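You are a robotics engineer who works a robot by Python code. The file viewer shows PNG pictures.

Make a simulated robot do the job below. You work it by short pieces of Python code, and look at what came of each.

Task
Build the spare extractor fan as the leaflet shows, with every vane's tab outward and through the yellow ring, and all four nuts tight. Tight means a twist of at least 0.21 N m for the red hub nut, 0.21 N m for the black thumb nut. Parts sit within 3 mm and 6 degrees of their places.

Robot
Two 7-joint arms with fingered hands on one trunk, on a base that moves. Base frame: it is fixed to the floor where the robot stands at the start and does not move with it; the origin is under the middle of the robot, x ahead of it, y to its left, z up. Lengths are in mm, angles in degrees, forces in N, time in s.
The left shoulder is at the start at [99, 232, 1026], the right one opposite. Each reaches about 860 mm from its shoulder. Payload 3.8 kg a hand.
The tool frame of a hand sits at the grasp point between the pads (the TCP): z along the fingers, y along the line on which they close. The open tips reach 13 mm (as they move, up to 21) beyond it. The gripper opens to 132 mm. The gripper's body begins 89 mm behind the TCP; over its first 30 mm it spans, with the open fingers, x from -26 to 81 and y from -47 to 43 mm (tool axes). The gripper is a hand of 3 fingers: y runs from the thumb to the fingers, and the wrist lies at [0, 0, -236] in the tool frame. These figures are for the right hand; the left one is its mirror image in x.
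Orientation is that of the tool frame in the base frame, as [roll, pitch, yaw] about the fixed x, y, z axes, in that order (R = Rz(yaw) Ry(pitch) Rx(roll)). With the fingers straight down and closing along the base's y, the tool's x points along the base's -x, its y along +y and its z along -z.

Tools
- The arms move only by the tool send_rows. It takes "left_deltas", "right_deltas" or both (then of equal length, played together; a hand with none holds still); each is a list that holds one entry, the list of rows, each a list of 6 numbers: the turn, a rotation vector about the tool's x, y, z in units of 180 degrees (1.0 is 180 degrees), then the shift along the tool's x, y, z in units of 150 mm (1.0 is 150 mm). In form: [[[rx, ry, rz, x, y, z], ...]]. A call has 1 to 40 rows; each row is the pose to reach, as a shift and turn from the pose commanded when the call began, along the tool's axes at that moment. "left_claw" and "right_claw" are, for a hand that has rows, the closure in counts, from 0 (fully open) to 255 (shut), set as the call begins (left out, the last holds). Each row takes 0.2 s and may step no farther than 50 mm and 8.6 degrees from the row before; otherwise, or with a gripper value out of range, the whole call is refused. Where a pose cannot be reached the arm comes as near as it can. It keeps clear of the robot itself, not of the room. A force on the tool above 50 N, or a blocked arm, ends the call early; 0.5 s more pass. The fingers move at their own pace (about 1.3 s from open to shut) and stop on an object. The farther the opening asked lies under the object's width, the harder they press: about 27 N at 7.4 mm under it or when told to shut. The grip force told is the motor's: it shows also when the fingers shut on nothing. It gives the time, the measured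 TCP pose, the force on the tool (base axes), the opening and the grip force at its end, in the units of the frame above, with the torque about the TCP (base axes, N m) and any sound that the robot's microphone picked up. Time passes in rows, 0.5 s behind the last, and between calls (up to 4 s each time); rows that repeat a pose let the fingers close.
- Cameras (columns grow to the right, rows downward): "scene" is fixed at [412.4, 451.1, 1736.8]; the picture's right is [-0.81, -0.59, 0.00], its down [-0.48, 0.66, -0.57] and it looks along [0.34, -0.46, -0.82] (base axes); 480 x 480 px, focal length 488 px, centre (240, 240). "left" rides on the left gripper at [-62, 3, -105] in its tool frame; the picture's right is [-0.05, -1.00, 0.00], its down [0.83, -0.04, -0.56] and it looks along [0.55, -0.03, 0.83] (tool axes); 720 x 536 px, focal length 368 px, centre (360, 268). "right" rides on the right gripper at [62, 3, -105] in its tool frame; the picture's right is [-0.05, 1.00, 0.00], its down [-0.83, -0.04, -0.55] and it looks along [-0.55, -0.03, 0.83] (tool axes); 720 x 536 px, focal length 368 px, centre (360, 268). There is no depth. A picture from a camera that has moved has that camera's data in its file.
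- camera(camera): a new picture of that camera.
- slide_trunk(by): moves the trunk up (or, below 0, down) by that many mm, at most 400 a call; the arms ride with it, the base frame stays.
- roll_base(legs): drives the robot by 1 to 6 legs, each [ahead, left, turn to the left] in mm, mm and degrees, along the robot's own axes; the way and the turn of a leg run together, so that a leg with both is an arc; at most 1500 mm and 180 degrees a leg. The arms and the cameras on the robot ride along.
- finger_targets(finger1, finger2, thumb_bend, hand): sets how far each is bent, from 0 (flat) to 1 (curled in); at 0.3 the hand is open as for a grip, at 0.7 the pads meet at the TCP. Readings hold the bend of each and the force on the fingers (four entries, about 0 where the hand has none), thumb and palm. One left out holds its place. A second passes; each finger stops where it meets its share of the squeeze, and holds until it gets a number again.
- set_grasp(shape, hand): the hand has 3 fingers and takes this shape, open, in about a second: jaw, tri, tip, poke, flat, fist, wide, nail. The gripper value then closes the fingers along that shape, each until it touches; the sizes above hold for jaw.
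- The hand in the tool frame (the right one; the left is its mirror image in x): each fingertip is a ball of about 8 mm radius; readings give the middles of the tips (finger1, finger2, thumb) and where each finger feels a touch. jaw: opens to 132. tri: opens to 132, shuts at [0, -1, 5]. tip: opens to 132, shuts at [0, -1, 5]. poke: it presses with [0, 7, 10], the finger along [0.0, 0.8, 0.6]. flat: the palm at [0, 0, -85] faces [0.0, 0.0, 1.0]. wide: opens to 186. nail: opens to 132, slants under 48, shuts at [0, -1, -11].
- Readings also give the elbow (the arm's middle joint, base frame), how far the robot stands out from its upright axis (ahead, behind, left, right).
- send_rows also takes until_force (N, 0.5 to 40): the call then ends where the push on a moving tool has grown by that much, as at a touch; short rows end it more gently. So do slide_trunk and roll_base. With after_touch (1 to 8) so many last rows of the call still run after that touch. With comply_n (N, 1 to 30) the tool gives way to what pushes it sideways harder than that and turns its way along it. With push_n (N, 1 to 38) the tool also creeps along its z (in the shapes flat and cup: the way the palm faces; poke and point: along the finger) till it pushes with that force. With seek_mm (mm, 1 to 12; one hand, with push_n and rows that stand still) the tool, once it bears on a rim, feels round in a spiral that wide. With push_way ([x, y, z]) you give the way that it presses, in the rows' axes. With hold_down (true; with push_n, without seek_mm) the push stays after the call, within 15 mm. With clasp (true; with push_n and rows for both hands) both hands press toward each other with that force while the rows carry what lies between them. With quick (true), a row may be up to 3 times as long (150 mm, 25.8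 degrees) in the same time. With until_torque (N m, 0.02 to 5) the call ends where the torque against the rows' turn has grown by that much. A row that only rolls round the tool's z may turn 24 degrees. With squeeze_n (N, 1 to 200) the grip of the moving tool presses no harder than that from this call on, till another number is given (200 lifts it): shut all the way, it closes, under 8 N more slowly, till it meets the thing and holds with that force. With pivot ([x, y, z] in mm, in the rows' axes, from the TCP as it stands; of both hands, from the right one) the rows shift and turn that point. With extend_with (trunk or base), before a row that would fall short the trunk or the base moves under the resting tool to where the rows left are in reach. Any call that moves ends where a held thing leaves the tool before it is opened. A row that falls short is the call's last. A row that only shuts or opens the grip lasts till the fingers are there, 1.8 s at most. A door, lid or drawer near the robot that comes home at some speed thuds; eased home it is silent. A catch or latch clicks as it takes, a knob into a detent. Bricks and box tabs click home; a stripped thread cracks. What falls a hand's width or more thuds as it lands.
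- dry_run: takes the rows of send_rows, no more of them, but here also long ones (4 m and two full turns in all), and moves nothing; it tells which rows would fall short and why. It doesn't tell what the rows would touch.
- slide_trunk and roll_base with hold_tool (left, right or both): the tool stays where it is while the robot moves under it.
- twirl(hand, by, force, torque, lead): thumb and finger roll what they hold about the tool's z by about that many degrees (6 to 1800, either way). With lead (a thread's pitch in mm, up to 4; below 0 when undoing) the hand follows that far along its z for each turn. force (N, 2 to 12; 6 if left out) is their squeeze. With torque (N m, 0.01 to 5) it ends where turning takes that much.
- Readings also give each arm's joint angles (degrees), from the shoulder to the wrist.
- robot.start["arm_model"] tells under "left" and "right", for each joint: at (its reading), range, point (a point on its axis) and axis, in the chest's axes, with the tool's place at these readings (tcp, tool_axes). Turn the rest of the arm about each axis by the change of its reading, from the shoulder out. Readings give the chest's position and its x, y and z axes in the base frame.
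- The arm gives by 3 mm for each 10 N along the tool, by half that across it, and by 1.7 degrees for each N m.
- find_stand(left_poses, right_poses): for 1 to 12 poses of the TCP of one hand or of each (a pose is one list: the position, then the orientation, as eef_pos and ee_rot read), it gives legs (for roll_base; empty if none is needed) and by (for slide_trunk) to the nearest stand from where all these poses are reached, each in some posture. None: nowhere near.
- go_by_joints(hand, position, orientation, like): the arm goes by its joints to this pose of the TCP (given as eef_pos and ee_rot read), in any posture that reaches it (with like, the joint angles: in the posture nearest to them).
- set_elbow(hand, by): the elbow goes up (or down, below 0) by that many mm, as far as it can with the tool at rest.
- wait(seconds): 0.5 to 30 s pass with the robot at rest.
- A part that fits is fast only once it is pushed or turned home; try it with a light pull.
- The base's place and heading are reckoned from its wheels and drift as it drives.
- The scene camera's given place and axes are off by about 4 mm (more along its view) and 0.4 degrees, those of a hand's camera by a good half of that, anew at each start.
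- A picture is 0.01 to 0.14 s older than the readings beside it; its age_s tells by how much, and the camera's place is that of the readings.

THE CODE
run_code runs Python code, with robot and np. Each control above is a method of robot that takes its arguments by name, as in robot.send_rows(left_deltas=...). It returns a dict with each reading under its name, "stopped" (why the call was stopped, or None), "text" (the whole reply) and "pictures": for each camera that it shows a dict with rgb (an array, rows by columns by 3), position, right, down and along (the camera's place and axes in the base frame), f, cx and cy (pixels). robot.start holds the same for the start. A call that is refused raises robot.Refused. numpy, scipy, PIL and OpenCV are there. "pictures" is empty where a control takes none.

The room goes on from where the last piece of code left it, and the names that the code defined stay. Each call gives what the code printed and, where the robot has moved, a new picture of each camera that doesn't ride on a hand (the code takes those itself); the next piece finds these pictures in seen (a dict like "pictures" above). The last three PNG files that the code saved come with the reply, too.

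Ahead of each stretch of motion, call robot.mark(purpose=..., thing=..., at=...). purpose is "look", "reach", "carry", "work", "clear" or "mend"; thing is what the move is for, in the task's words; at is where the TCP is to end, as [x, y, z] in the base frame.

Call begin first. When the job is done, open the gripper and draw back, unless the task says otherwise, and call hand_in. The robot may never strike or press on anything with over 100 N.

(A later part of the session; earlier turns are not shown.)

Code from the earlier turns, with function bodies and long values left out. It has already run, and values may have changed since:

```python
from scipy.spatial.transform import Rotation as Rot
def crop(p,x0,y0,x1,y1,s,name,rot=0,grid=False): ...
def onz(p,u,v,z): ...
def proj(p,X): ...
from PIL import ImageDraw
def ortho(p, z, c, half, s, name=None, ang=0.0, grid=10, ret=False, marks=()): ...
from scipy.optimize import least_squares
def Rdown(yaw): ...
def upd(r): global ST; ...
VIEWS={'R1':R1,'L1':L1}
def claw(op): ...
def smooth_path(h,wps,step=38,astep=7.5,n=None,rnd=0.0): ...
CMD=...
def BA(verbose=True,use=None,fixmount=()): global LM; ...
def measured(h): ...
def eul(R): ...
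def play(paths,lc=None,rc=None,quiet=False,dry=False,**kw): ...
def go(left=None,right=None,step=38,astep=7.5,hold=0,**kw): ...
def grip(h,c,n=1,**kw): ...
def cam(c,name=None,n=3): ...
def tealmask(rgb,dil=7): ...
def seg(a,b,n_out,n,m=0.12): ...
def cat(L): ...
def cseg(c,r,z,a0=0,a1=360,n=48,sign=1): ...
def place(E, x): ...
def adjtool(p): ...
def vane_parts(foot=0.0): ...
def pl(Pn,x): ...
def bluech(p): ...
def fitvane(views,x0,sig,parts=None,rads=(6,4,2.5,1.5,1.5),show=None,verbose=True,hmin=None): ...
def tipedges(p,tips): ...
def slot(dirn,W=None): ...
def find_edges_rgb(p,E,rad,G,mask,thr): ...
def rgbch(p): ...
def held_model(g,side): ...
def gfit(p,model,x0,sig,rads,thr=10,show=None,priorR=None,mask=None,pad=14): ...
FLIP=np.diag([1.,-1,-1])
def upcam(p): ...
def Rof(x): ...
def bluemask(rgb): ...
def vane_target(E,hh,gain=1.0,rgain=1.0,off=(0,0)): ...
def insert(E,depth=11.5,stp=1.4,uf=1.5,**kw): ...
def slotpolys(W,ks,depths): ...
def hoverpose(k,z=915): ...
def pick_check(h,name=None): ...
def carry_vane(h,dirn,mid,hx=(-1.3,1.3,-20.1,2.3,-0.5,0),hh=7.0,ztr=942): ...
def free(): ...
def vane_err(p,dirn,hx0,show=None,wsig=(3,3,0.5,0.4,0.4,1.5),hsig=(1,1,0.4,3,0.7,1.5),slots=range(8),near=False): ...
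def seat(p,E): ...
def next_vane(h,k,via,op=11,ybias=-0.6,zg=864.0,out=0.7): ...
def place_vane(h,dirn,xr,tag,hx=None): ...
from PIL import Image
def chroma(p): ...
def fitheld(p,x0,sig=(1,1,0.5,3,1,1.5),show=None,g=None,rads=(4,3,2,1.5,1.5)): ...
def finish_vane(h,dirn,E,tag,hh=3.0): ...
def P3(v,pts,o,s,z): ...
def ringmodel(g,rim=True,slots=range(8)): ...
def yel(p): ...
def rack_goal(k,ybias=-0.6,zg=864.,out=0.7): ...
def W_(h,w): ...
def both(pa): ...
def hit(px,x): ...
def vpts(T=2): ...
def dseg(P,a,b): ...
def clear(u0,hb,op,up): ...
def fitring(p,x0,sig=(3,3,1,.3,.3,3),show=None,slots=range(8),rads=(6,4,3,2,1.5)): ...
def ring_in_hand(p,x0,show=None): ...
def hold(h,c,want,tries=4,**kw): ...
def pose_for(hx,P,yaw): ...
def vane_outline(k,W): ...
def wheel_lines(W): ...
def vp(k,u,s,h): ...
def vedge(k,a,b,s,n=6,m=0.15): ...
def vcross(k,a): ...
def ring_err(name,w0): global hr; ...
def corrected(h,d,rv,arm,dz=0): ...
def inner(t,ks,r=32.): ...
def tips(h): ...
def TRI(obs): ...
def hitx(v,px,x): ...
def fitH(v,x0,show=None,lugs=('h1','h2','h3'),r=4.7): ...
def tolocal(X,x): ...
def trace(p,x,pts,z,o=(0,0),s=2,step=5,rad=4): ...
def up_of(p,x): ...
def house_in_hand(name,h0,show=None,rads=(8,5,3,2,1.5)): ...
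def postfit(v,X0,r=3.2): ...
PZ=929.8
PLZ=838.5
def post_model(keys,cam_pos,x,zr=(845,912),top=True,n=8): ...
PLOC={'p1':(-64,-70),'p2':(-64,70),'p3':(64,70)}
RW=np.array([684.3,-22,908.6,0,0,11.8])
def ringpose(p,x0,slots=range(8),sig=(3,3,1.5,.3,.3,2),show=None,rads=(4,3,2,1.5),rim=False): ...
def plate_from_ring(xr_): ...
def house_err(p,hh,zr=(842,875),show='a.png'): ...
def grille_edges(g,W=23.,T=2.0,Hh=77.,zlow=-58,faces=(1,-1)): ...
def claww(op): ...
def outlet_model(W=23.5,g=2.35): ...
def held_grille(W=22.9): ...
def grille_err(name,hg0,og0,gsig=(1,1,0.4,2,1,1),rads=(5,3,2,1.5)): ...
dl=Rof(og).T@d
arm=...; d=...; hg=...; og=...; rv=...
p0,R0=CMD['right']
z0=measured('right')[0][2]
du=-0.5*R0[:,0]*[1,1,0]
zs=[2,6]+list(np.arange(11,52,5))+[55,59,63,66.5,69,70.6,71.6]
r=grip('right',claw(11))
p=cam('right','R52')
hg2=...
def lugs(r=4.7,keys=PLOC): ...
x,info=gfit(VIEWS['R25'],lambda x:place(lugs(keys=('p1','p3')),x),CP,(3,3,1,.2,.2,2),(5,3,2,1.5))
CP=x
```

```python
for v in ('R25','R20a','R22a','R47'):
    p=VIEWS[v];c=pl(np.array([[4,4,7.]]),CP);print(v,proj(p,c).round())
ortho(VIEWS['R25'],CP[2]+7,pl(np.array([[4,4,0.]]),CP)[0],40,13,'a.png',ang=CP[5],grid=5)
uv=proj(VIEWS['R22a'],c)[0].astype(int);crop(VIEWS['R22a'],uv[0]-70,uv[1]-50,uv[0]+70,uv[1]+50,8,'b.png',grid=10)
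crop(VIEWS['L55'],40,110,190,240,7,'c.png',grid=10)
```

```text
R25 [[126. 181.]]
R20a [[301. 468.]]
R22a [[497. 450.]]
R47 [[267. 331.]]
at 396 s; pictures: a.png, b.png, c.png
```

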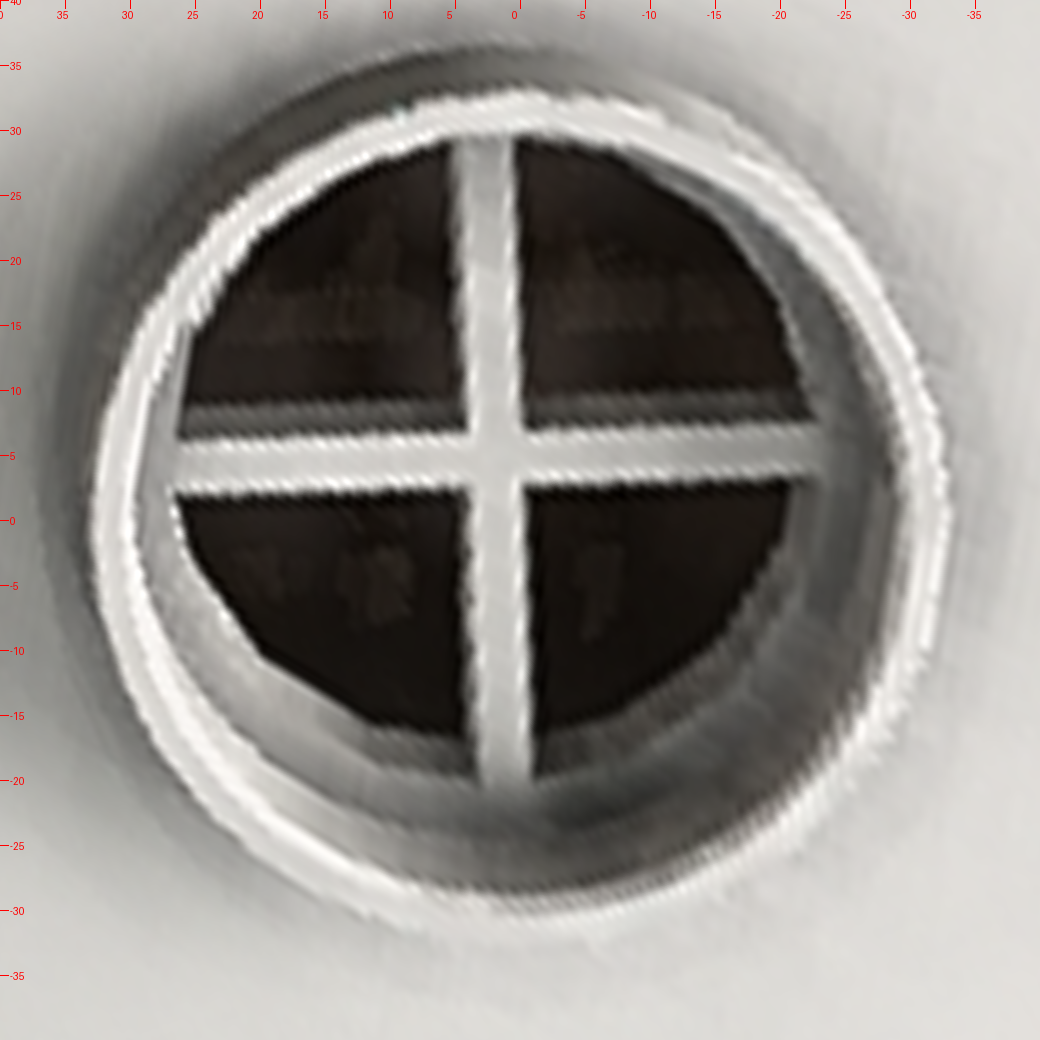

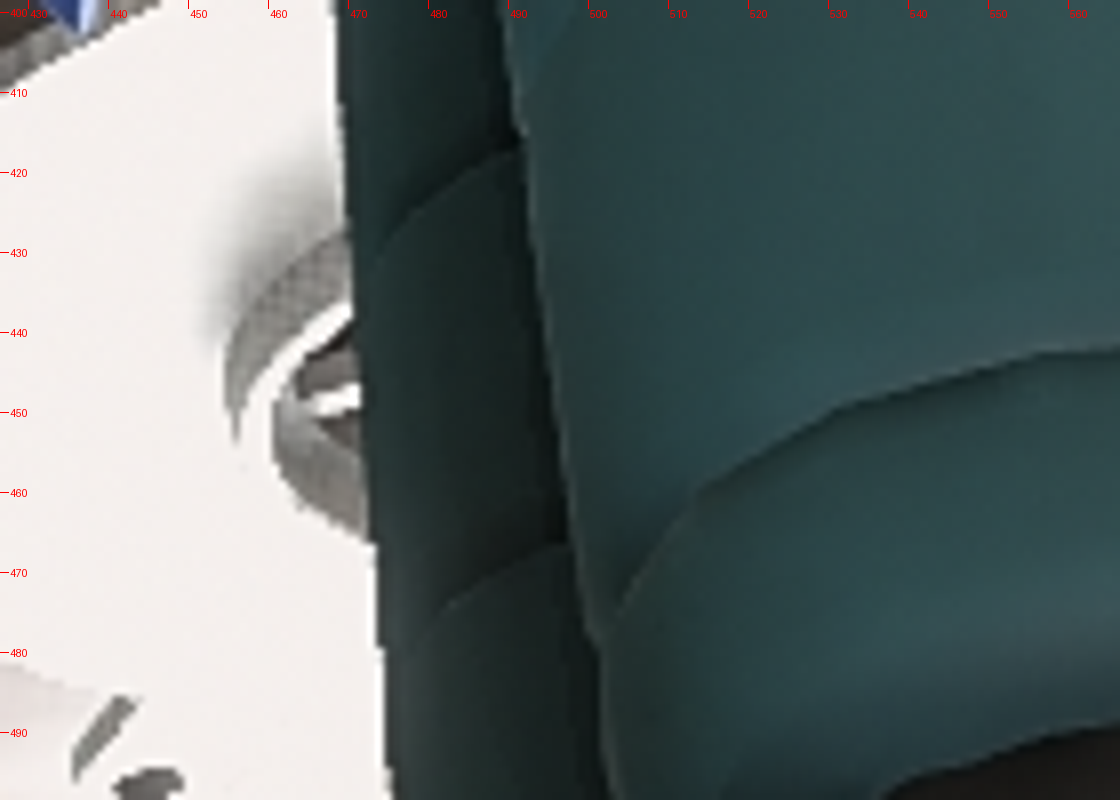

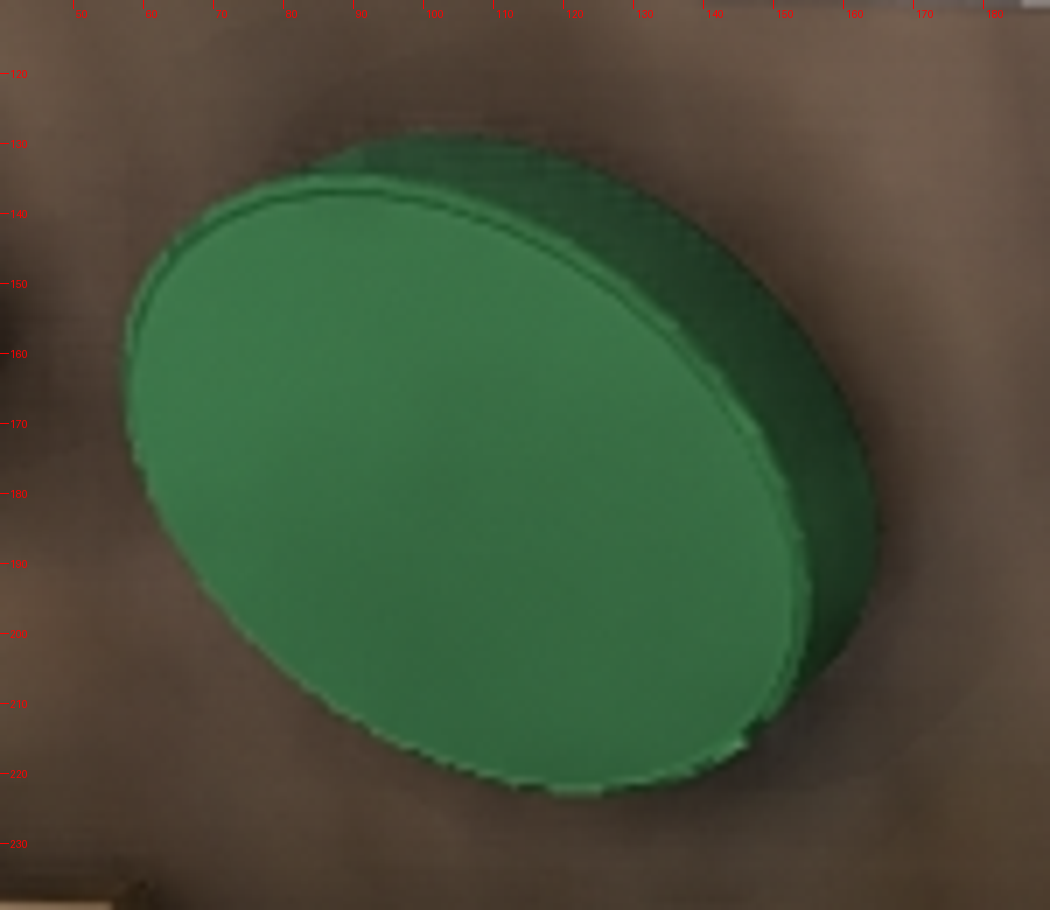

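```python
g=pl(np.array([[-0.3,10,0]]),np.r_[CP[:3],0,0,CP[5]])[0];yw=CP[5]+90
robot.mark(purpose="reach",thing="white cover",at=[float(g[0]),float(g[1]),839.6])
p0,R0=CMD['right']
r=go(right=[(p0+[0,0,16],R0),(p0+[0,-3,46],yw),((748,-150,945),yw),(np.r_[g[:2],885],yw)],step=26,rc=0)
r=upd(robot.set_grasp(shape='wide',hand='right'))
cam('right',n=1);p=cam('right','R53');Image.fromarray(p['rgb']).resize((1440,1072),Image.BICUBIC).save('a.png')
p=cam('left','L64');Image.fromarray(p['rgb']).resize((1080,804),Image.BICUBIC).save('b.png')
```

```text
right pos [721.7, -229.2, 885.0] rot [-179.9, -0.3, 100.8] err [0.  0.6 0. ] F [0.4, -0.7, -0.8] T [-0.02, 0.01, -0.02] open 131.5 grip 0.0
   ['clock: 398.8'] | stopped: None
cam None tool [ 722.08 -229.07  884.75] camerr [ 0.9  1.5 -0.7]
cam R53 tool [ 722.08 -229.07  884.75] camerr [ 0.9  1.5 -0.7]
cam L64 tool [744.42 285.07 959.73] camerr [-1.4  0.  -0.2]
at 400 s; pictures: scene, a.png, b.png
```

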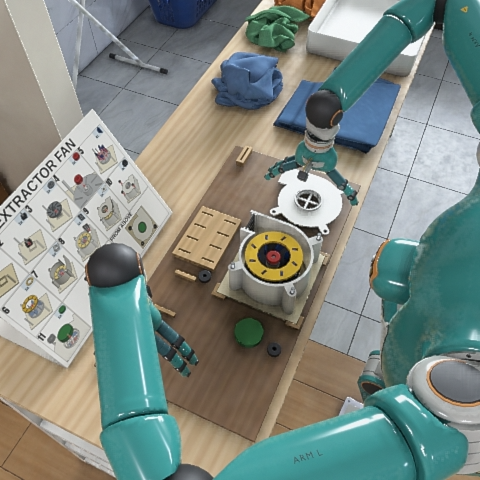

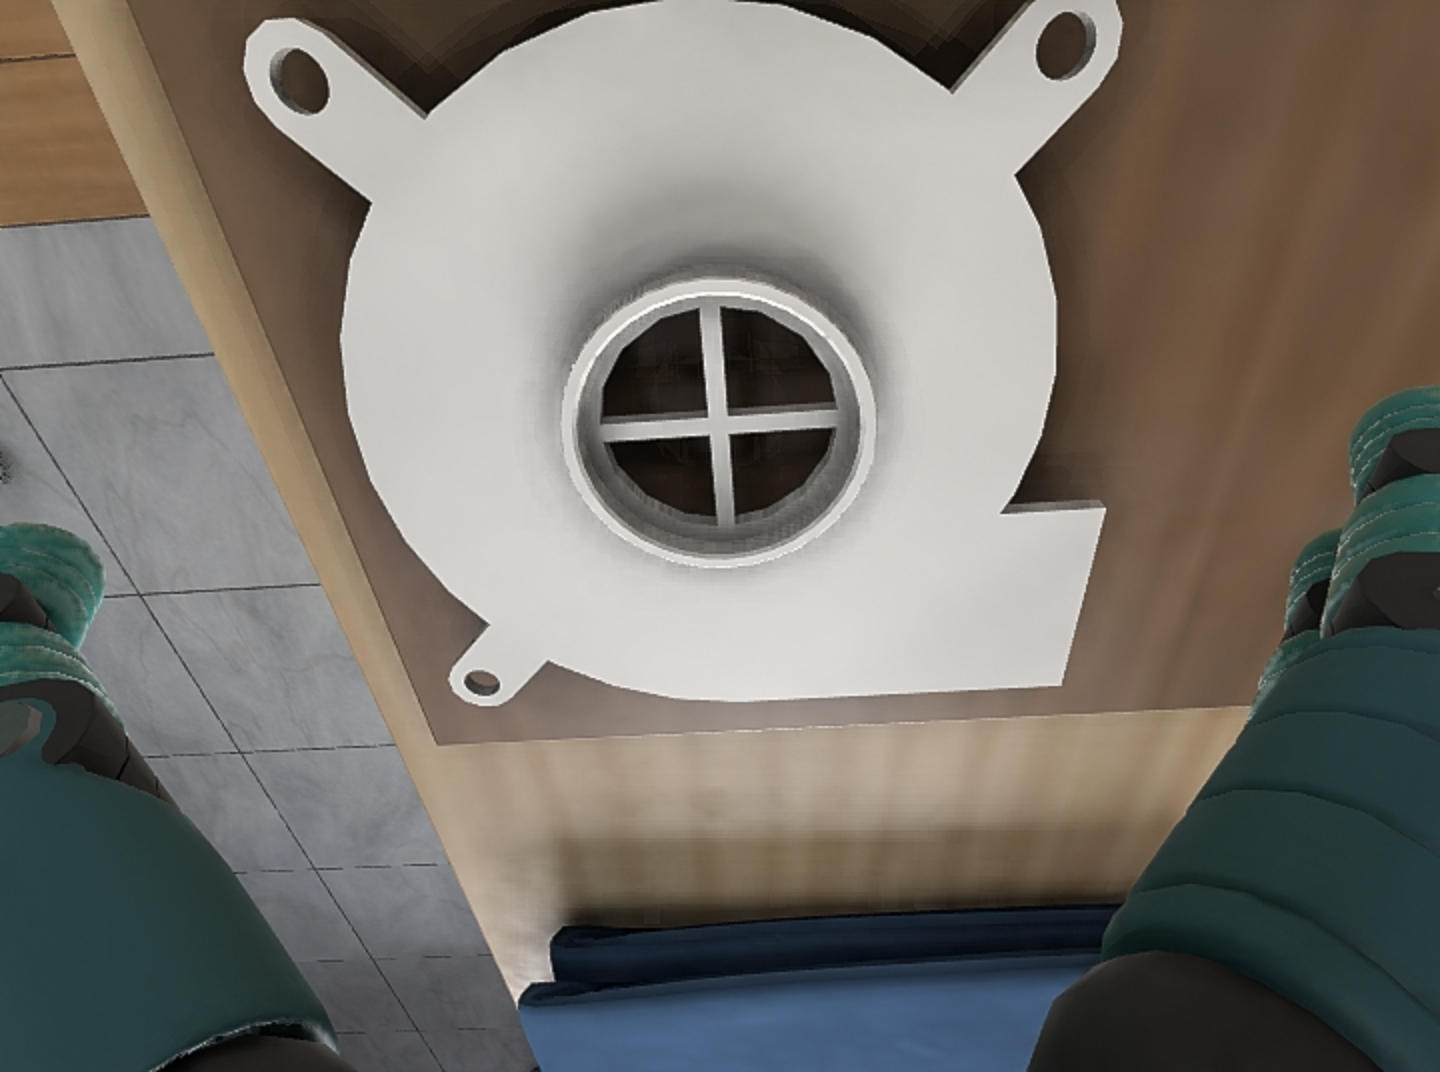

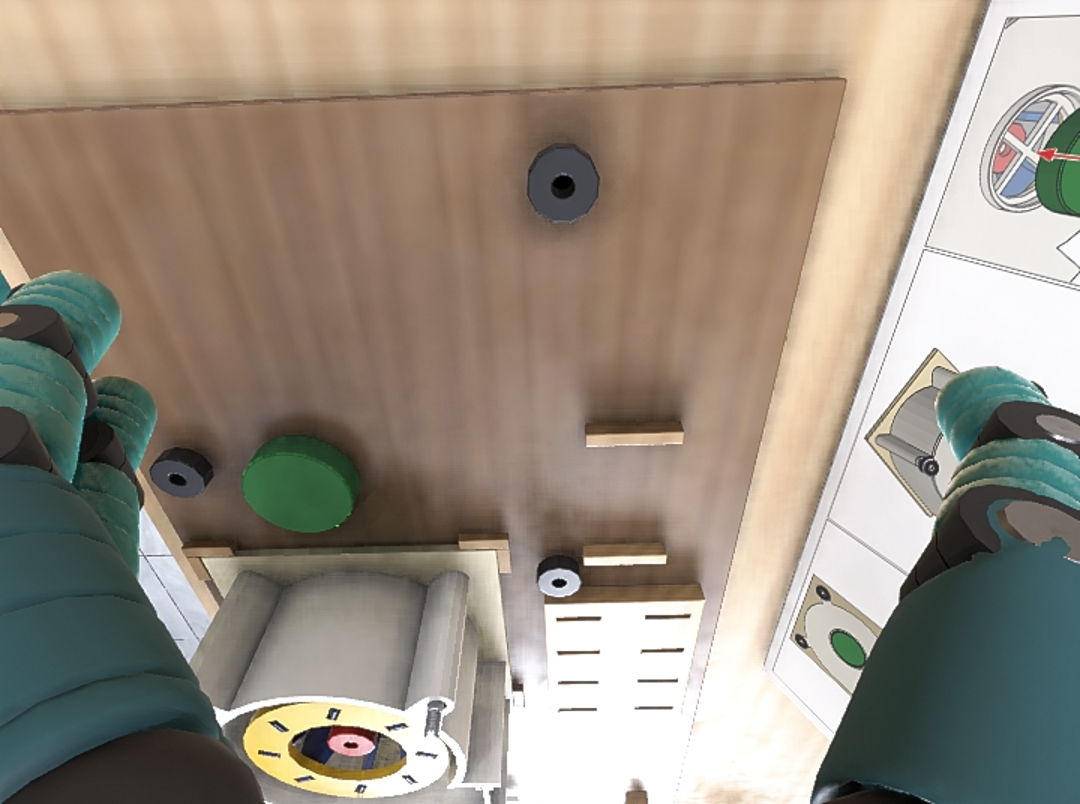

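```python
p=VIEWS['R53'];x53,info=gfit(p,lambda x:place(lugs(),x),CP,(3,3,1,.2,.2,2),(5,3,2,1.5));print(x53,info)
out1=trace(p,x53,[(371,205),(350,260),(341,340),(348,405),(368,475),(400,535),(440,585),(487,624)],0)
out2=trace(p,x53,[(550,661),(605,684),(665,697),(730,702),(1061,685),(1105,508),(1003,514)],0)
out3=trace(p,x53,[(1001,513),(1030,460),(1048,405),(1057,330),(1052,270),(1038,220),(1015,175)],0)
crs=[trace(p,x53,[a,b],0,rad=2) for a,b in (((700,312),(707,412)),((720,312),(727,405)),((608,443),(708,436)),((733,433),(832,427)),((711,440),(717,510)),((731,438),(735,510)))]
CM=cat([out1,out2,out3,*crs,lugs()])
g=pl(np.array([[-0.3,10,0]]),np.r_[x53[:3],0,0,x53[5]])[0];off=CMD['right'][0]-p['tool'][0];g=np.r_[g[:2]+off[:2],x53[2]-4.7+off[2]];print(g,off)
r=play({'right':[(np.r_[g[:2],z],Rdown(x53[5]+90-0.3)) for z in (878,866,854,845,g[2])]},rc=claww(166))
print(r['right_fingertips'])
def cover_in_hand(name,h0,show=None,rads=(8,5,3,2,1.5)):
    p=cam('right',name);hh,info=gfit(upcam(p),lambda x:place(CM,x),h0,(3,3,3,3,3,3),rads,show=show,mask=tealmask(p['rgb']));print('cover in hand',hh,info['n'],info['mad']);return hh,p
hc,p=cover_in_hand('R54',[-10,0,4.7,0,0,-90],'a.png')
if abs(hc[0]+10)<2.5 and abs(hc[1])<2.5 and 3.5<hc[2]<6.5:
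    r=hold('right',255,12,tries=3,squeeze_n=18)
    hc,p=cover_in_hand('R55',hc,'b.png')
```

```text
[ 722.84 -239.6   844.95    0.09    0.05   10.22] {'n': 48, 'N': 48, 'mad': 0.21, 'sd': array([0.09, 0.06, 0.13, 0.07, 0.18, 0.04])}
[ 720.36 -230.59  840.5 ] [-0.41 -0.77  0.25]
right pos [719.9, -230.8, 838.9] rot [-179.9, -0.3, 100.3] err [-0.5 -0.2 -1.6] F [0.3, 0.6, -0.6] T [0.02, 0.03, 0.01] open 168.5 grip 0.0
   ['clock: 401.1'] | stopped: None
[[11.7, 91.3, -6.4], [-11.5, 90.3, -5.3], [0.6, -92.7, -7.8]]
cam R54 tool [ 720.62 -230.03  839.48] camerr [ 1.   1.7 -1.6]
cover in hand [-10.01  -0.4    5.39  -0.1    0.07 -89.96] 138 0.17
right pos [721.7, -230.7, 839.8] rot [-179.9, -0.3, 100.3] err [ 1.3 -0.1 -0.7] F [-0.3, 0.4, 1.8] T [0.01, -0.01, 0.02] open 146.8 grip 17.6
   ['clock: 402.4'] | stopped: None
   tips [[11.9, 80.0, 2.5], [-11.5, 81.1, 0.7], [-0.1, -84.5, -0.5]] ff [1.4, 1.6, 0.0, 0.0, 3.3, 0.0] {'right_touch': [[10.3, 72.0, -3.4], [-10.8, 72.7, -3.3], [1.0, -76.2, -2.8]]}
cam R55 tool [ 721.07 -229.78  840.25] camerr [ 1.   2.3 -0.2]
cover in hand [-10.09   0.46   4.99  -0.03   0.08 -89.96] 119 0.16
at 402 s; pictures: scene, a.png, b.png
```

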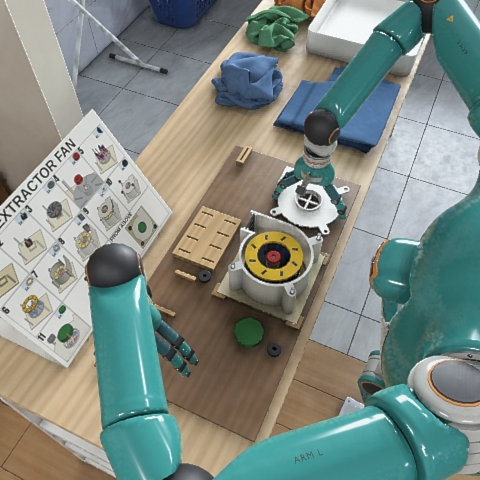

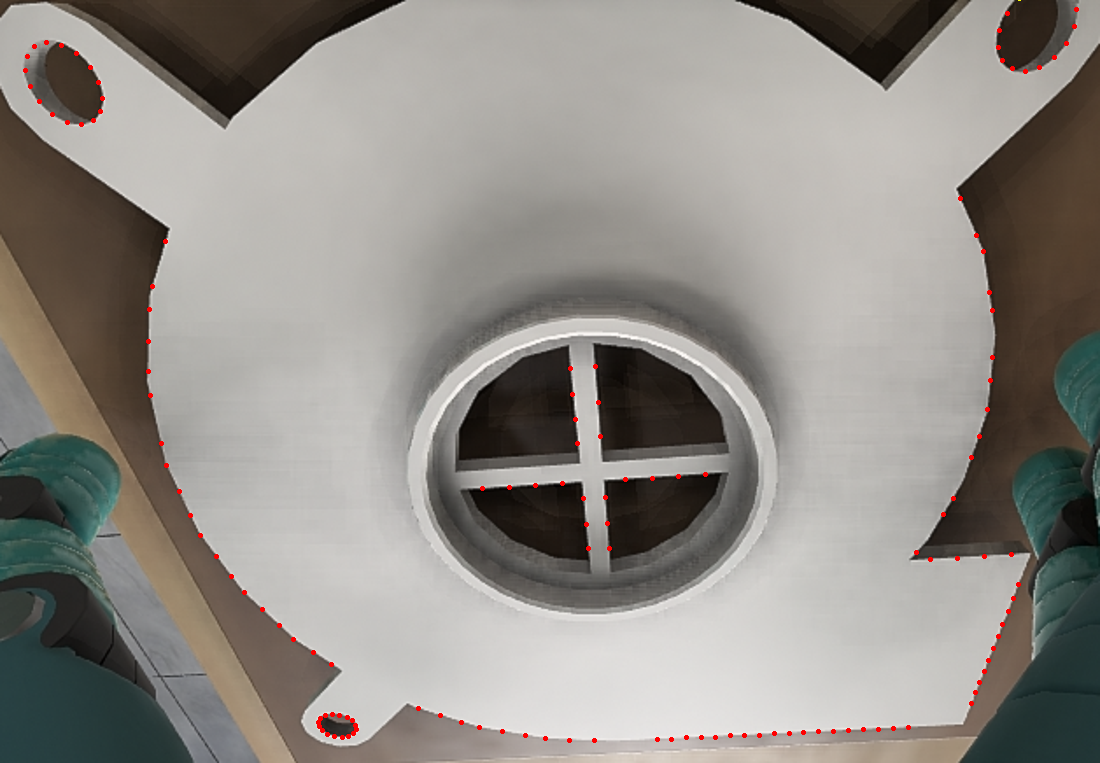

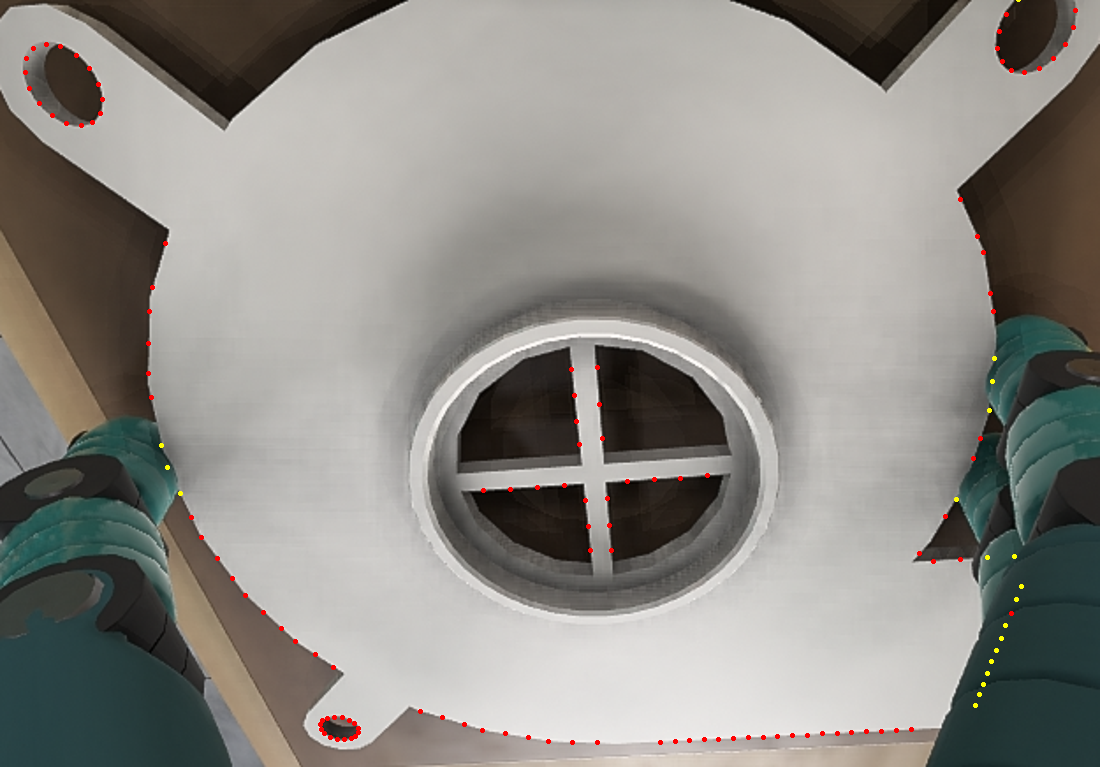

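```python
r=upd(robot.wait(seconds=0.6));print(r['right_opening'],r['right_finger_force'],r['right_finger forces'],r.get('right_touch'),r['right_mean force'])
if r['right_finger forces'][4]>8:
    robot.mark(purpose="carry",thing="white cover",at=[679,-17,915])
    p0,R0=CMD['right']
    r=play({'right':[(p0+[0,0,z],R0) for z in (2.5,6,9)]})
    print(r['right_fingertips'],r['right_finger forces'],r.get('right_touch'))
hc,p=cover_in_hand('R56',hc,'b.png')
```

```text
145.3 18.2 [8.1, 8.3, 0.1, 0.0, 16.7, 0.0] [[10.3, 73.1, -2.2], [-10.5, 74.0, -1.5], [-0.1, -74.6, -1.7]] [-0.36, 0.01, 2.98]
right pos [721.5, -230.4, 849.6] rot [-179.9, -0.3, 100.3] err [1.1 0.2 0.1] F [-1.1, 0.1, -1.1] T [0.01, 0.04, 0.0] open 144.6 grip 17.9
   ['clock: 403.9'] | stopped: None
[[12.4, 78.4, 1.9], [-11.6, 79.8, 2.1], [0.0, -82.5, -0.4]] [8.3, 8.2, 0.0, 0.0, 16.5, 0.1] [[10.0, 72.4, -2.2], [-10.9, 74.3, -2.1], [0.5, -75.3, -1.6]]
cam R56 tool [ 722.26 -229.52  848.76] camerr [ 2.4  1.7 -1.3]
cover in hand [-10.12  -0.17   3.18  -0.28  -2.14 -90.04] 117 0.16
at 404 s; pictures: scene, b.png
```

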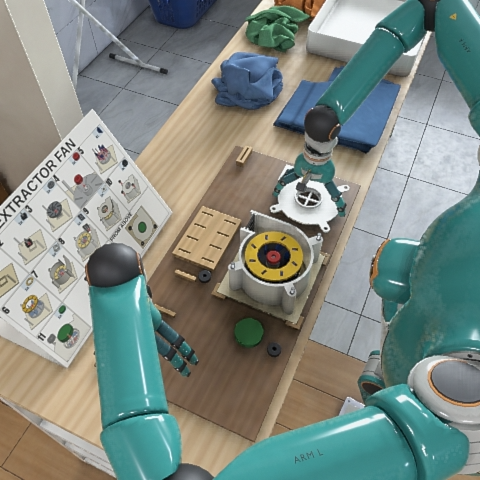

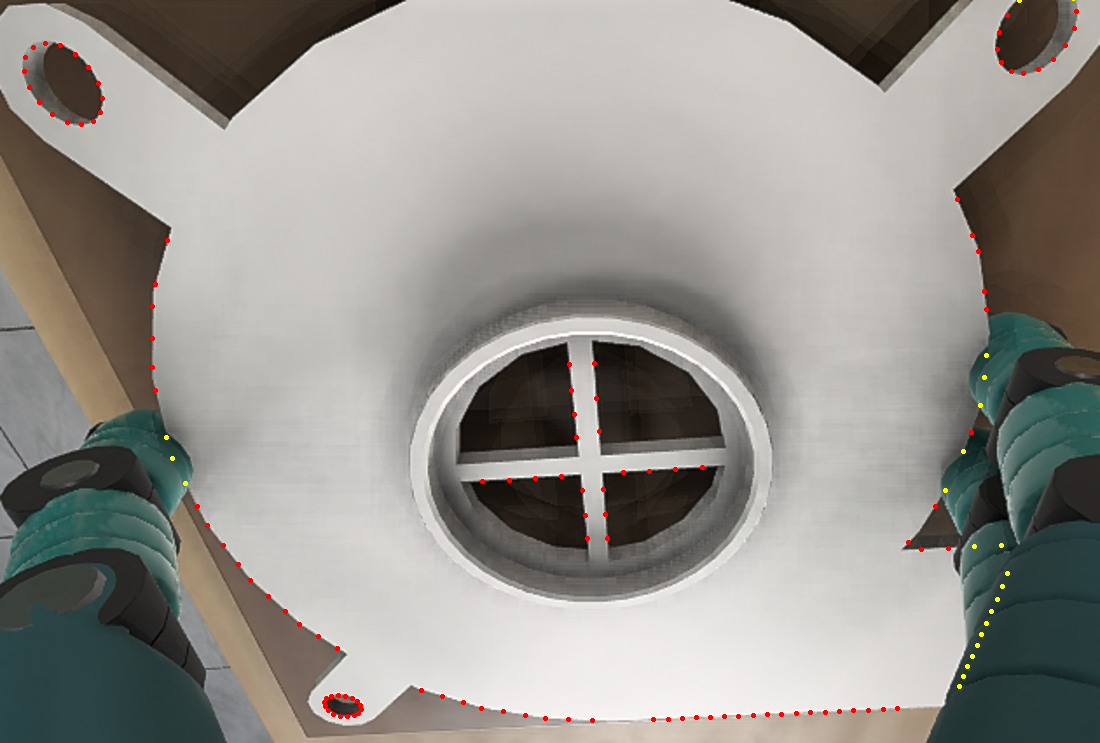

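```python
r=upd(robot.wait(seconds=1.0));print(r['right_opening'],r['right_finger_force'],r['right_finger forces'],r.get('right_touch'),r['right_mean force'])
hc,p=cover_in_hand('R57',hc)
```

```text
144.6 18.0 [8.2, 8.2, 0.1, 0.0, 16.5, 0.2] [[10.1, 72.4, -1.9], [-10.8, 74.0, -1.6], [-0.8, -75.2, -0.7]] [0.1, -0.11, -1.0]
cam R57 tool [ 722.25 -229.46  848.45] camerr [ 2.4  1.8 -1.7]
cover in hand [-10.13  -0.17   3.17  -0.28  -2.18 -90.04] 117 0.16
at 405 s; pictures: scene
```

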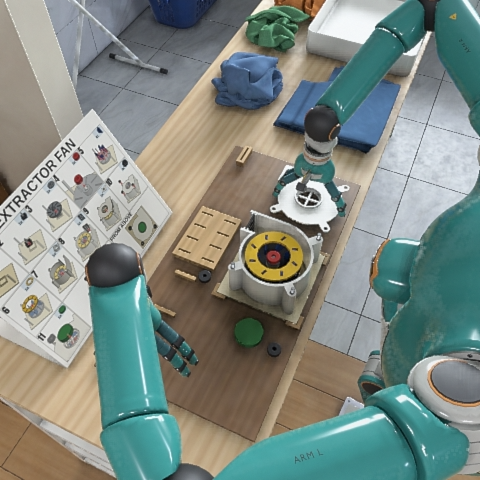

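```python
PP=np.array([680.4,-26.8,PLZ,0,0,9.9]);CT=4.0
pe,Re=pose_for(hc,[PP[0],PP[1],PZ+6+CT],PP[5]);print(pe,eul(Re))
p0,R0=CMD['right']
path=smooth_path('right',[(p0+[0,0,50],R0),(p0+[-4,12,100],Re),(np.r_[p0[:2]*0.6+pe[:2]*0.4,960],Re),(pe+[3,-14,18],Re),(pe+[0,0,6],Re),(pe,Re)],step=22)
play({'right':path},dry=True)
r=play({'right':path});print(r['right_finger forces'],r.get('right_touch'))
hc,p=cover_in_hand('R58',hc,rads=(4,2,1.5));Image.fromarray(p['rgb']).resize((1440,1072),Image.BICUBIC).save('a.png')
pL=cam('left','L65');crop(pL,130,430,370,536,5,'b.png',rot=180)
```

```text
[678.49 -16.98 936.25] [-179.72    2.18   99.94]
16 every row is in reach
right pos [677.2, -17.3, 936.6] rot [-179.6, 1.6, 100.3] err [-1.3 -0.3  0.3] F [0.2, -0.4, -0.6] T [0.05, 0.0, 0.02] open 144.5 grip 18.0
   ['clock: 408.5'] | stopped: None
[8.1, 8.1, 0.0, 0.0, 16.4, 0.0] [[11.2, 72.9, -1.5], [-10.9, 73.6, -1.7], [0.7, -74.5, -0.9]]
cam R58 tool [677.56 -16.44 935.68] camerr [-1.6  1.7 -1.8]
cover in hand [-10.14  -0.29   2.87  -0.3   -2.71 -90.05] 113 0.17
cam L65 tool [744.52 284.97 959.95] camerr [-1.2 -0.1  0.1]
at 409 s; pictures: scene, a.png, b.png
```

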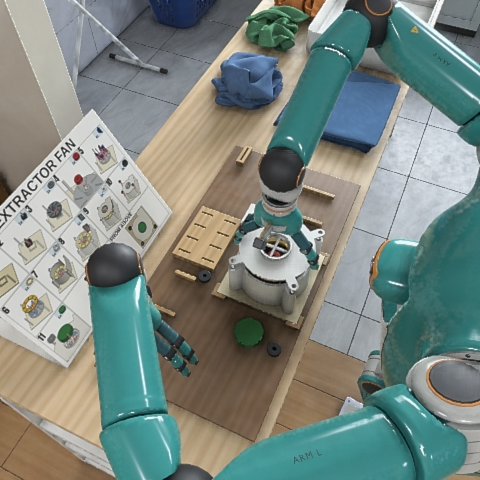

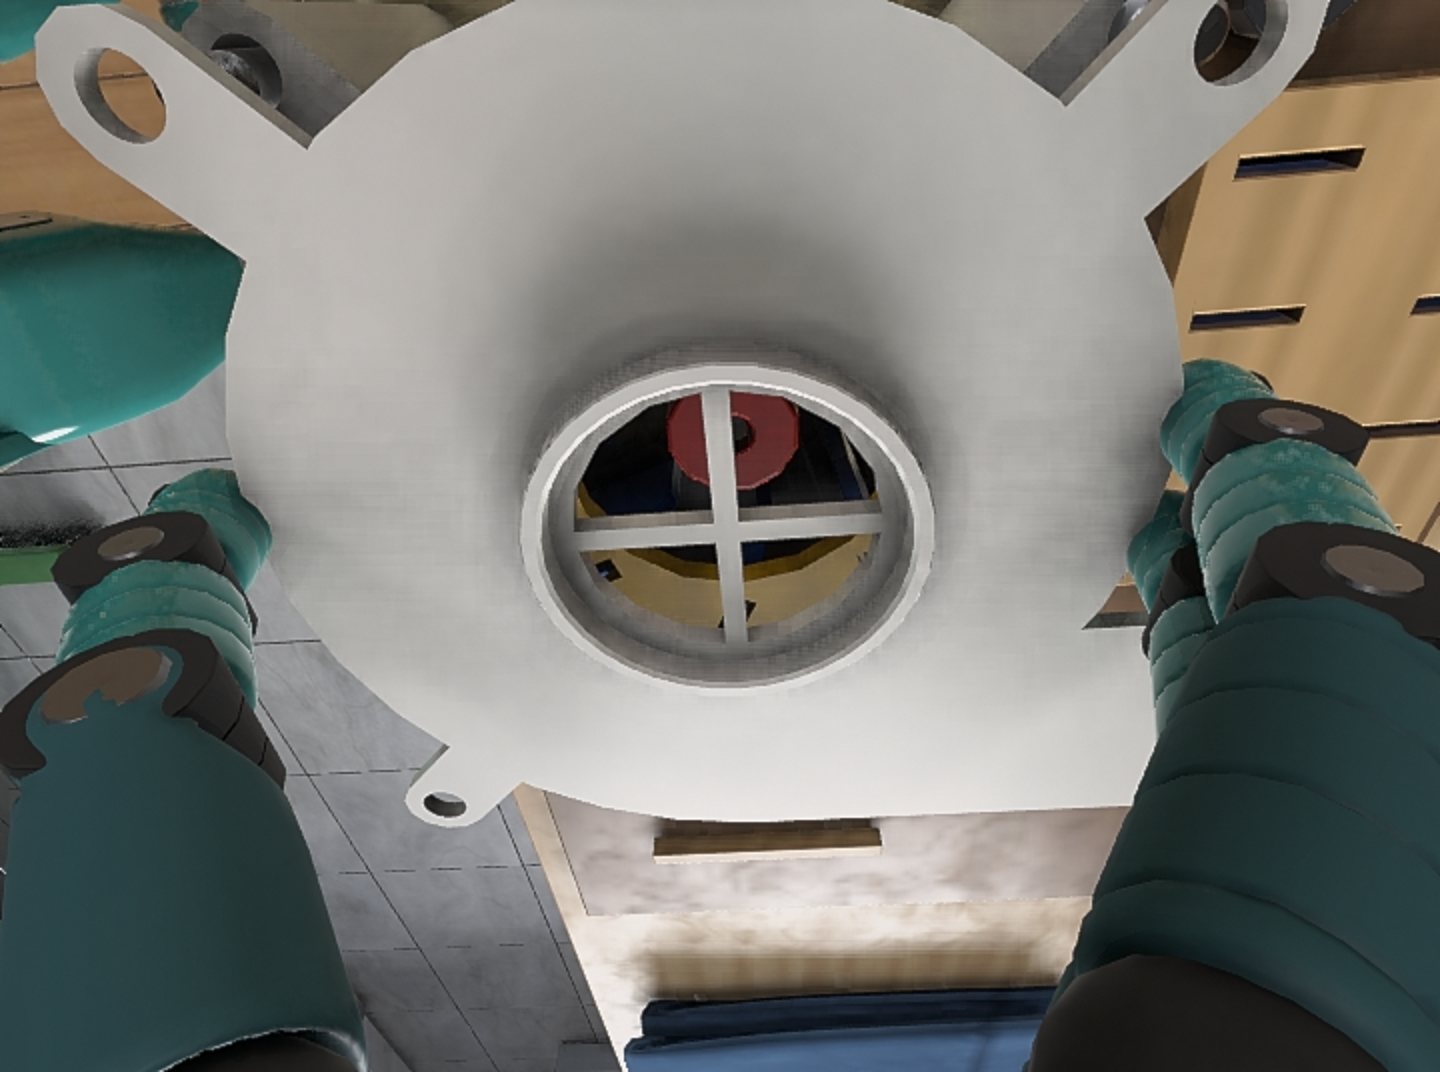

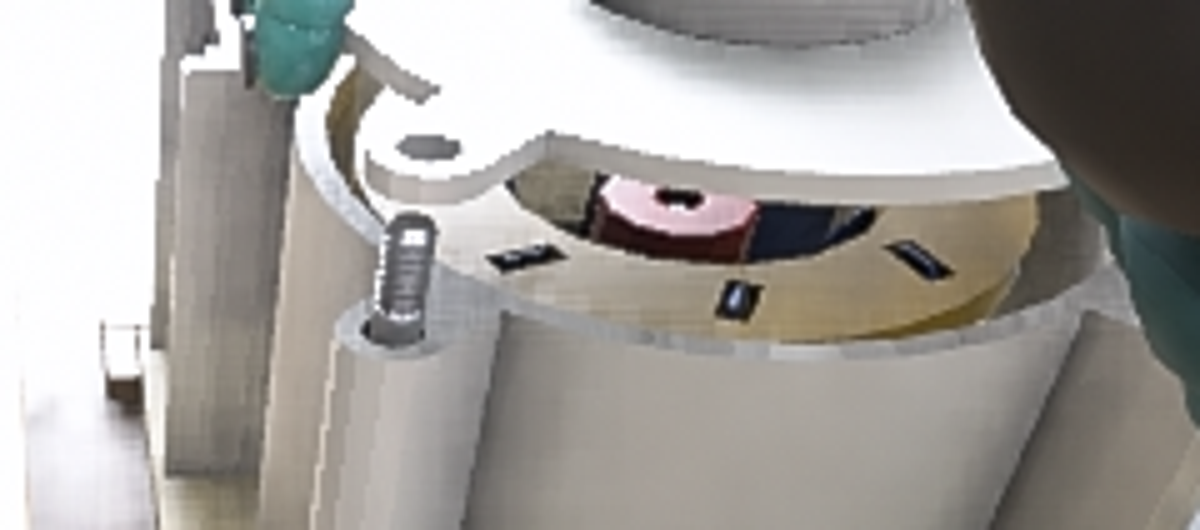

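```python
def poly12(c,r,z,a0,ks=range(12),n=3):
    V=lambda k:np.array([c[0]+r*np.cos(np.radians(a0+30*k)),c[1]+r*np.sin(np.radians(a0+30*k)),z])
    return cat([seg(V(k),V(k+1),(0,0,1),n,0.25) for k in ks])
# hub nut in the plate frame, from the left camera's views through the housing
for v in ('L61','L63'):
    pv=VIEWS[v];xr_,_=ringpose(pv,RW,sig=(3,3,2,.15,.15,1));xp=plate_from_ring(xr_);xp[:2]+=[0.1,0.4]
    best=None
    for a0 in range(0,30,6):
        x,info=gfit(pv,lambda x:place(poly12(x[:2],x[3],x[2],x[4],ks=range(-1,7)),xp),[5,3.7,63.5,14.5,a0],(2,2,.7,1,8),(3,2,1.5))
        if best is None or info['mad']<best[1]['mad']: best=(x,info)
    print(v,best[0],best[1]['mad'])
NUT=best[0]
def under(x): return place(cat([poly12(NUT[:2],NUT[3],NUT[2],NUT[4],ks=(5,6,7,9,10,11)),cseg(PLOC['p2'],4.7,76.5,-20,130,10),cseg(PLOC['p3'],4.7,76.5,120,230,8),cseg(PLOC['p3'],3.0,PZ-PLZ,-60,60,8),seg((-51.5,58.5,76.5),(-58.5,65.5,76.5),(0,0,1),2)]),x)
def under(x): return place(cat([poly12(NUT[:2],NUT[3],NUT[2],NUT[4],ks=(5,6,7,9,10,11)),cseg(PLOC['p2'],4.7,76.5,-20,130,10),cseg(PLOC['p3'],4.7,76.5,120,230,8),cseg(PLOC['p3'],3.0,PZ-PLZ,-60,60,8)]),x)
x,info=gfit(p,under,PP,(2,2,.7,.1,.1,.5),(5,3,2,1.5),thr=6);print(x,info)
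E_=under(x)[0];im=Image.fromarray(p['rgb']);W=[]
for box in ((60,0,170,80),(530,0,640,80),(310,180,420,260)):
    I=im.crop(box).resize((660,480),Image.BICUBIC);d_=ImageDraw.Draw(I)
    for a in (proj(p,E_)-box[:2])*6: d_.ellipse([a[0]-2,a[1]-2,a[0]+2,a[1]+2],fill=(0,255,0))
    W.append(np.array(I))
Image.fromarray(np.vstack([np.hstack(W[:2]),np.hstack([W[2],W[2]*0])])).save('a.png')
def cover_err(p,hc,xp):
    t,Rr=adjtool(p);Ru=Rr@FLIP;Rh=Ru@Rof(hc);ch=t+Ru@hc[:3]
    D=np.array([ch+Rh@np.r_[PLOC[k],-CT]-pl(np.array([[*PLOC[k],PZ-PLZ]]),xp)[0] for k in PLOC]);print('hole bottom - post tip',D.round(1).tolist())
    b=ch+Rh@[0,0,-CT];d=b-pl(np.array([[0,0,PZ-PLZ]]),xp)[0];rv=Rot.from_matrix(Rof(xp)@Rh.T).as_rotvec();print('centre',d,'corr',np.degrees(rv));return d,rv,b-t
d,rv,arm=cover_err(p,hc,x);xp=x
```

```text
L61 [ 5.18  4.03 63.5  14.23  3.28] 0.22
L63 [ 5.06  4.39 63.53 14.15 14.67] 0.1
[680.   -27.65 838.2   -0.03  -0.01   9.29] {'n': 32, 'N': 44, 'mad': 0.22, 'sd': array([0.12, 0.14, 0.17, 0.09, 0.1 , 0.09])}
hole bottom - post tip [[0.7, 0.7, 4.4], [-1.2, 0.3, 6.5], [-1.5, 2.1, 6.4]]
centre [-0.37  1.39  5.37] corr [-0.88 -0.22 -0.79]
at 409 s; pictures: a.png
```

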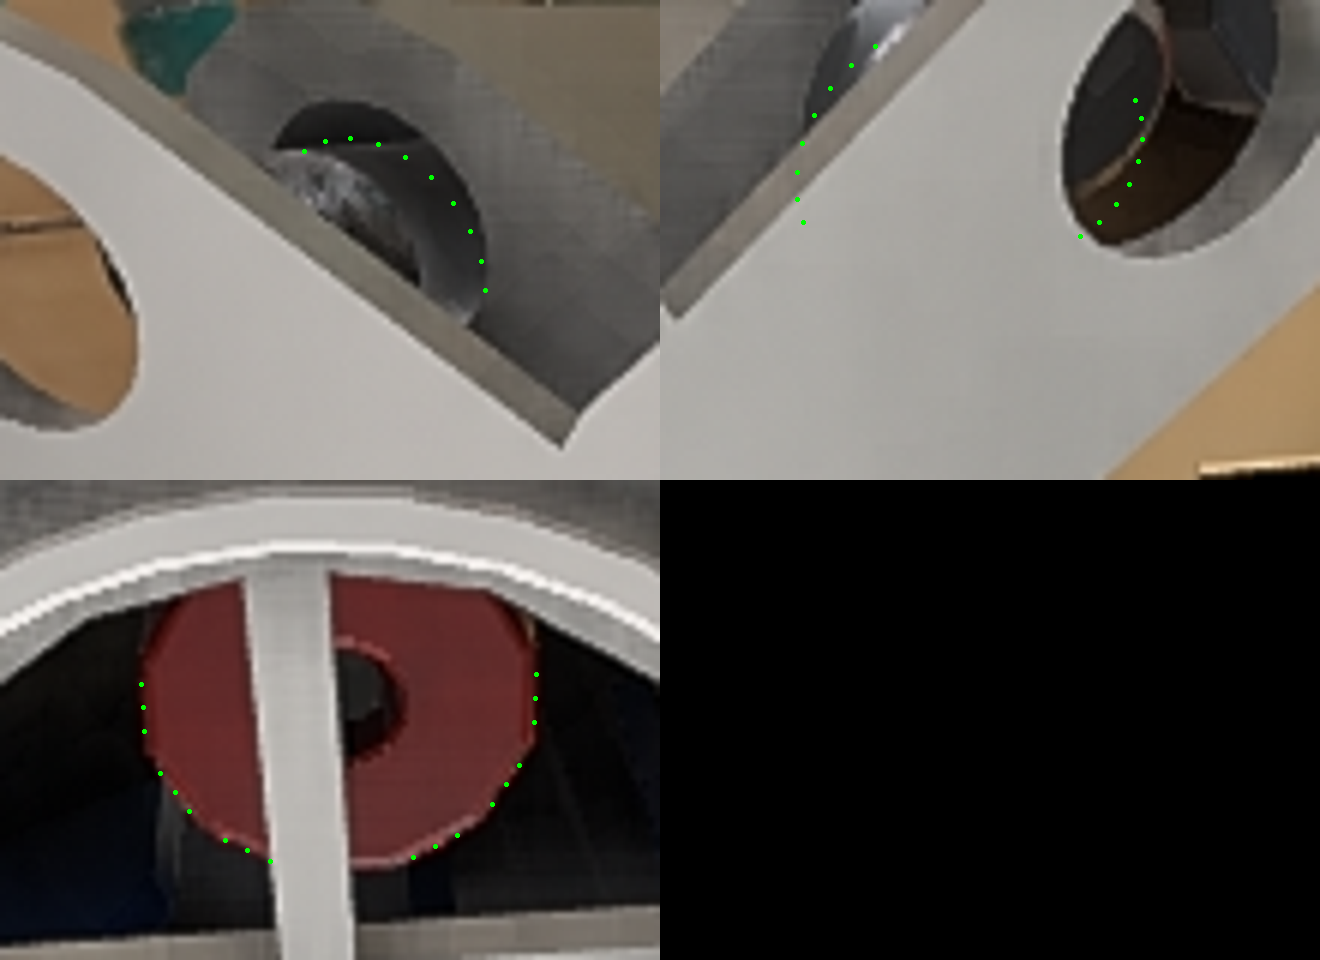

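```python
def circfit(p,obs,x0,sig):
    def res(x):
        o=[]
        for (k,r_,z,w),pts in obs:
            for a in pts:
                X=tolocal(onz(p,*a,x[2]+z),np.r_[x[:3],0,0,x[3]]);o.append((np.hypot(*(X[:2]-PLOC[k]))-r_)*w)
        return np.r_[o,(x-x0)/sig]
    s=least_squares(res,x0);return np.r_[s.x[:3],0,0,s.x[3]],s.fun.round(1)
A=lambda pts,o:[(o[0]+a/6,o[1]+b/6) for a,b in pts]
obs=[(('p3',3.0,PZ-PLZ,6),A([(1165,50),(1160,100),(1138,145),(1085,190)],(420,0))),
     (('p2',4.7,76.5,2),A([(275,148),(310,108),(360,102),(420,135),(470,200),(487,265),(470,325)],(60,0))),
     (('p3',4.7,76.5,2),A([(806,110),(815,65),(850,10)],(420,0))),
     (('p2',3.0,PZ-PLZ,1.5),A([(105,250),(118,285),(133,312)],(60,0)))]
xp,f=circfit(p,obs,np.r_[PP[:3],PP[5]],np.array([2,2,.7,.4]));print(xp,f)
d,rv,arm=cover_err(p,hc,xp)
# left camera: sideways offset of hole p3 against post p3
a=onz(pL,370-430/5,536-147/5,PZ+5.4+CT);b=onz(pL,370-413/5,536-218/5,PZ);print('left view: hole',a,'post',b,'diff',a-b)
```

```text
[680.32 -25.94 838.3    0.     0.     9.72] [ 0.6 -0.2 -0.   0.8 -0.   0.4  0.9  1.   1.   1.   0.9  0.7  1.1  1.2
  0.8  1.1  1.5 -0.   0.4 -0.3 -0.5]
hole bottom - post tip [[-0.2, -0.6, 4.3], [-1.1, -0.8, 6.4], [-1.2, 0.0, 6.3]]
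centre [-0.71 -0.27  5.27] corr [-0.85 -0.22 -0.37]
left view: hole [729.77  49.7  939.2 ] post [730.67  50.3  929.8 ] diff [-0.9 -0.6  9.4]
at 409 s; pictures: none, as the robot has not moved
```

```python
z0=measured('right')[0][2]
r=play({'right':[corrected('right',d,rv,arm,z) for z in (0.5,2.2,4,5.5,7,9,12,15,17.5,19.5)]},until_force=2.5)
print('dz',z0-measured('right')[0][2],r['right_finger forces'],r.get('right_touch'))
hc,p=cover_in_hand('R59',hc,rads=(4,2,1.5));Image.fromarray(p['rgb']).resize((1440,1072),Image.BICUBIC).save('a.png')
pL=cam('left','L66');crop(pL,130,430,370,536,5,'b.png',rot=180)
```

```text
right pos [678.8, -16.8, 919.7] rot [-179.5, 2.7, 99.7] err [-0.1  0.4  0.8] F [-0.3, -0.8, 0.8] T [0.0, 0.15, 0.02] open 143.6 grip 18.7
   ['clock: 411.3', "stopped in row 10 (right hand): the force on the tool changed by as much as was asked; the commanded pose now lies on the row's line, as far along as the tool got"] | stopped: stopped in row 10 (right hand): the force on the tool changed by as much as was asked; the commanded pose now lies on the row's line, as far along as the tool got
dz 16.899999999999977 [7.6, 8.1, 0.1, 0.0, 16.7, 0.0] [[10.3, 73.3, -2.5], [-11.0, 73.7, -0.4], [0.0, -75.1, -0.7]]
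cam R59 tool [679.28 -16.1  918.79] camerr [ 1.   2.6 -0.9]
cover in hand [ -9.95  -0.77   2.8   -0.19  -2.77 -89.97] 108 0.19
cam L66 tool [744.35 285.07 959.82] camerr [-1.5  0.  -0.1]
at 411 s; pictures: scene, a.png, b.png
```

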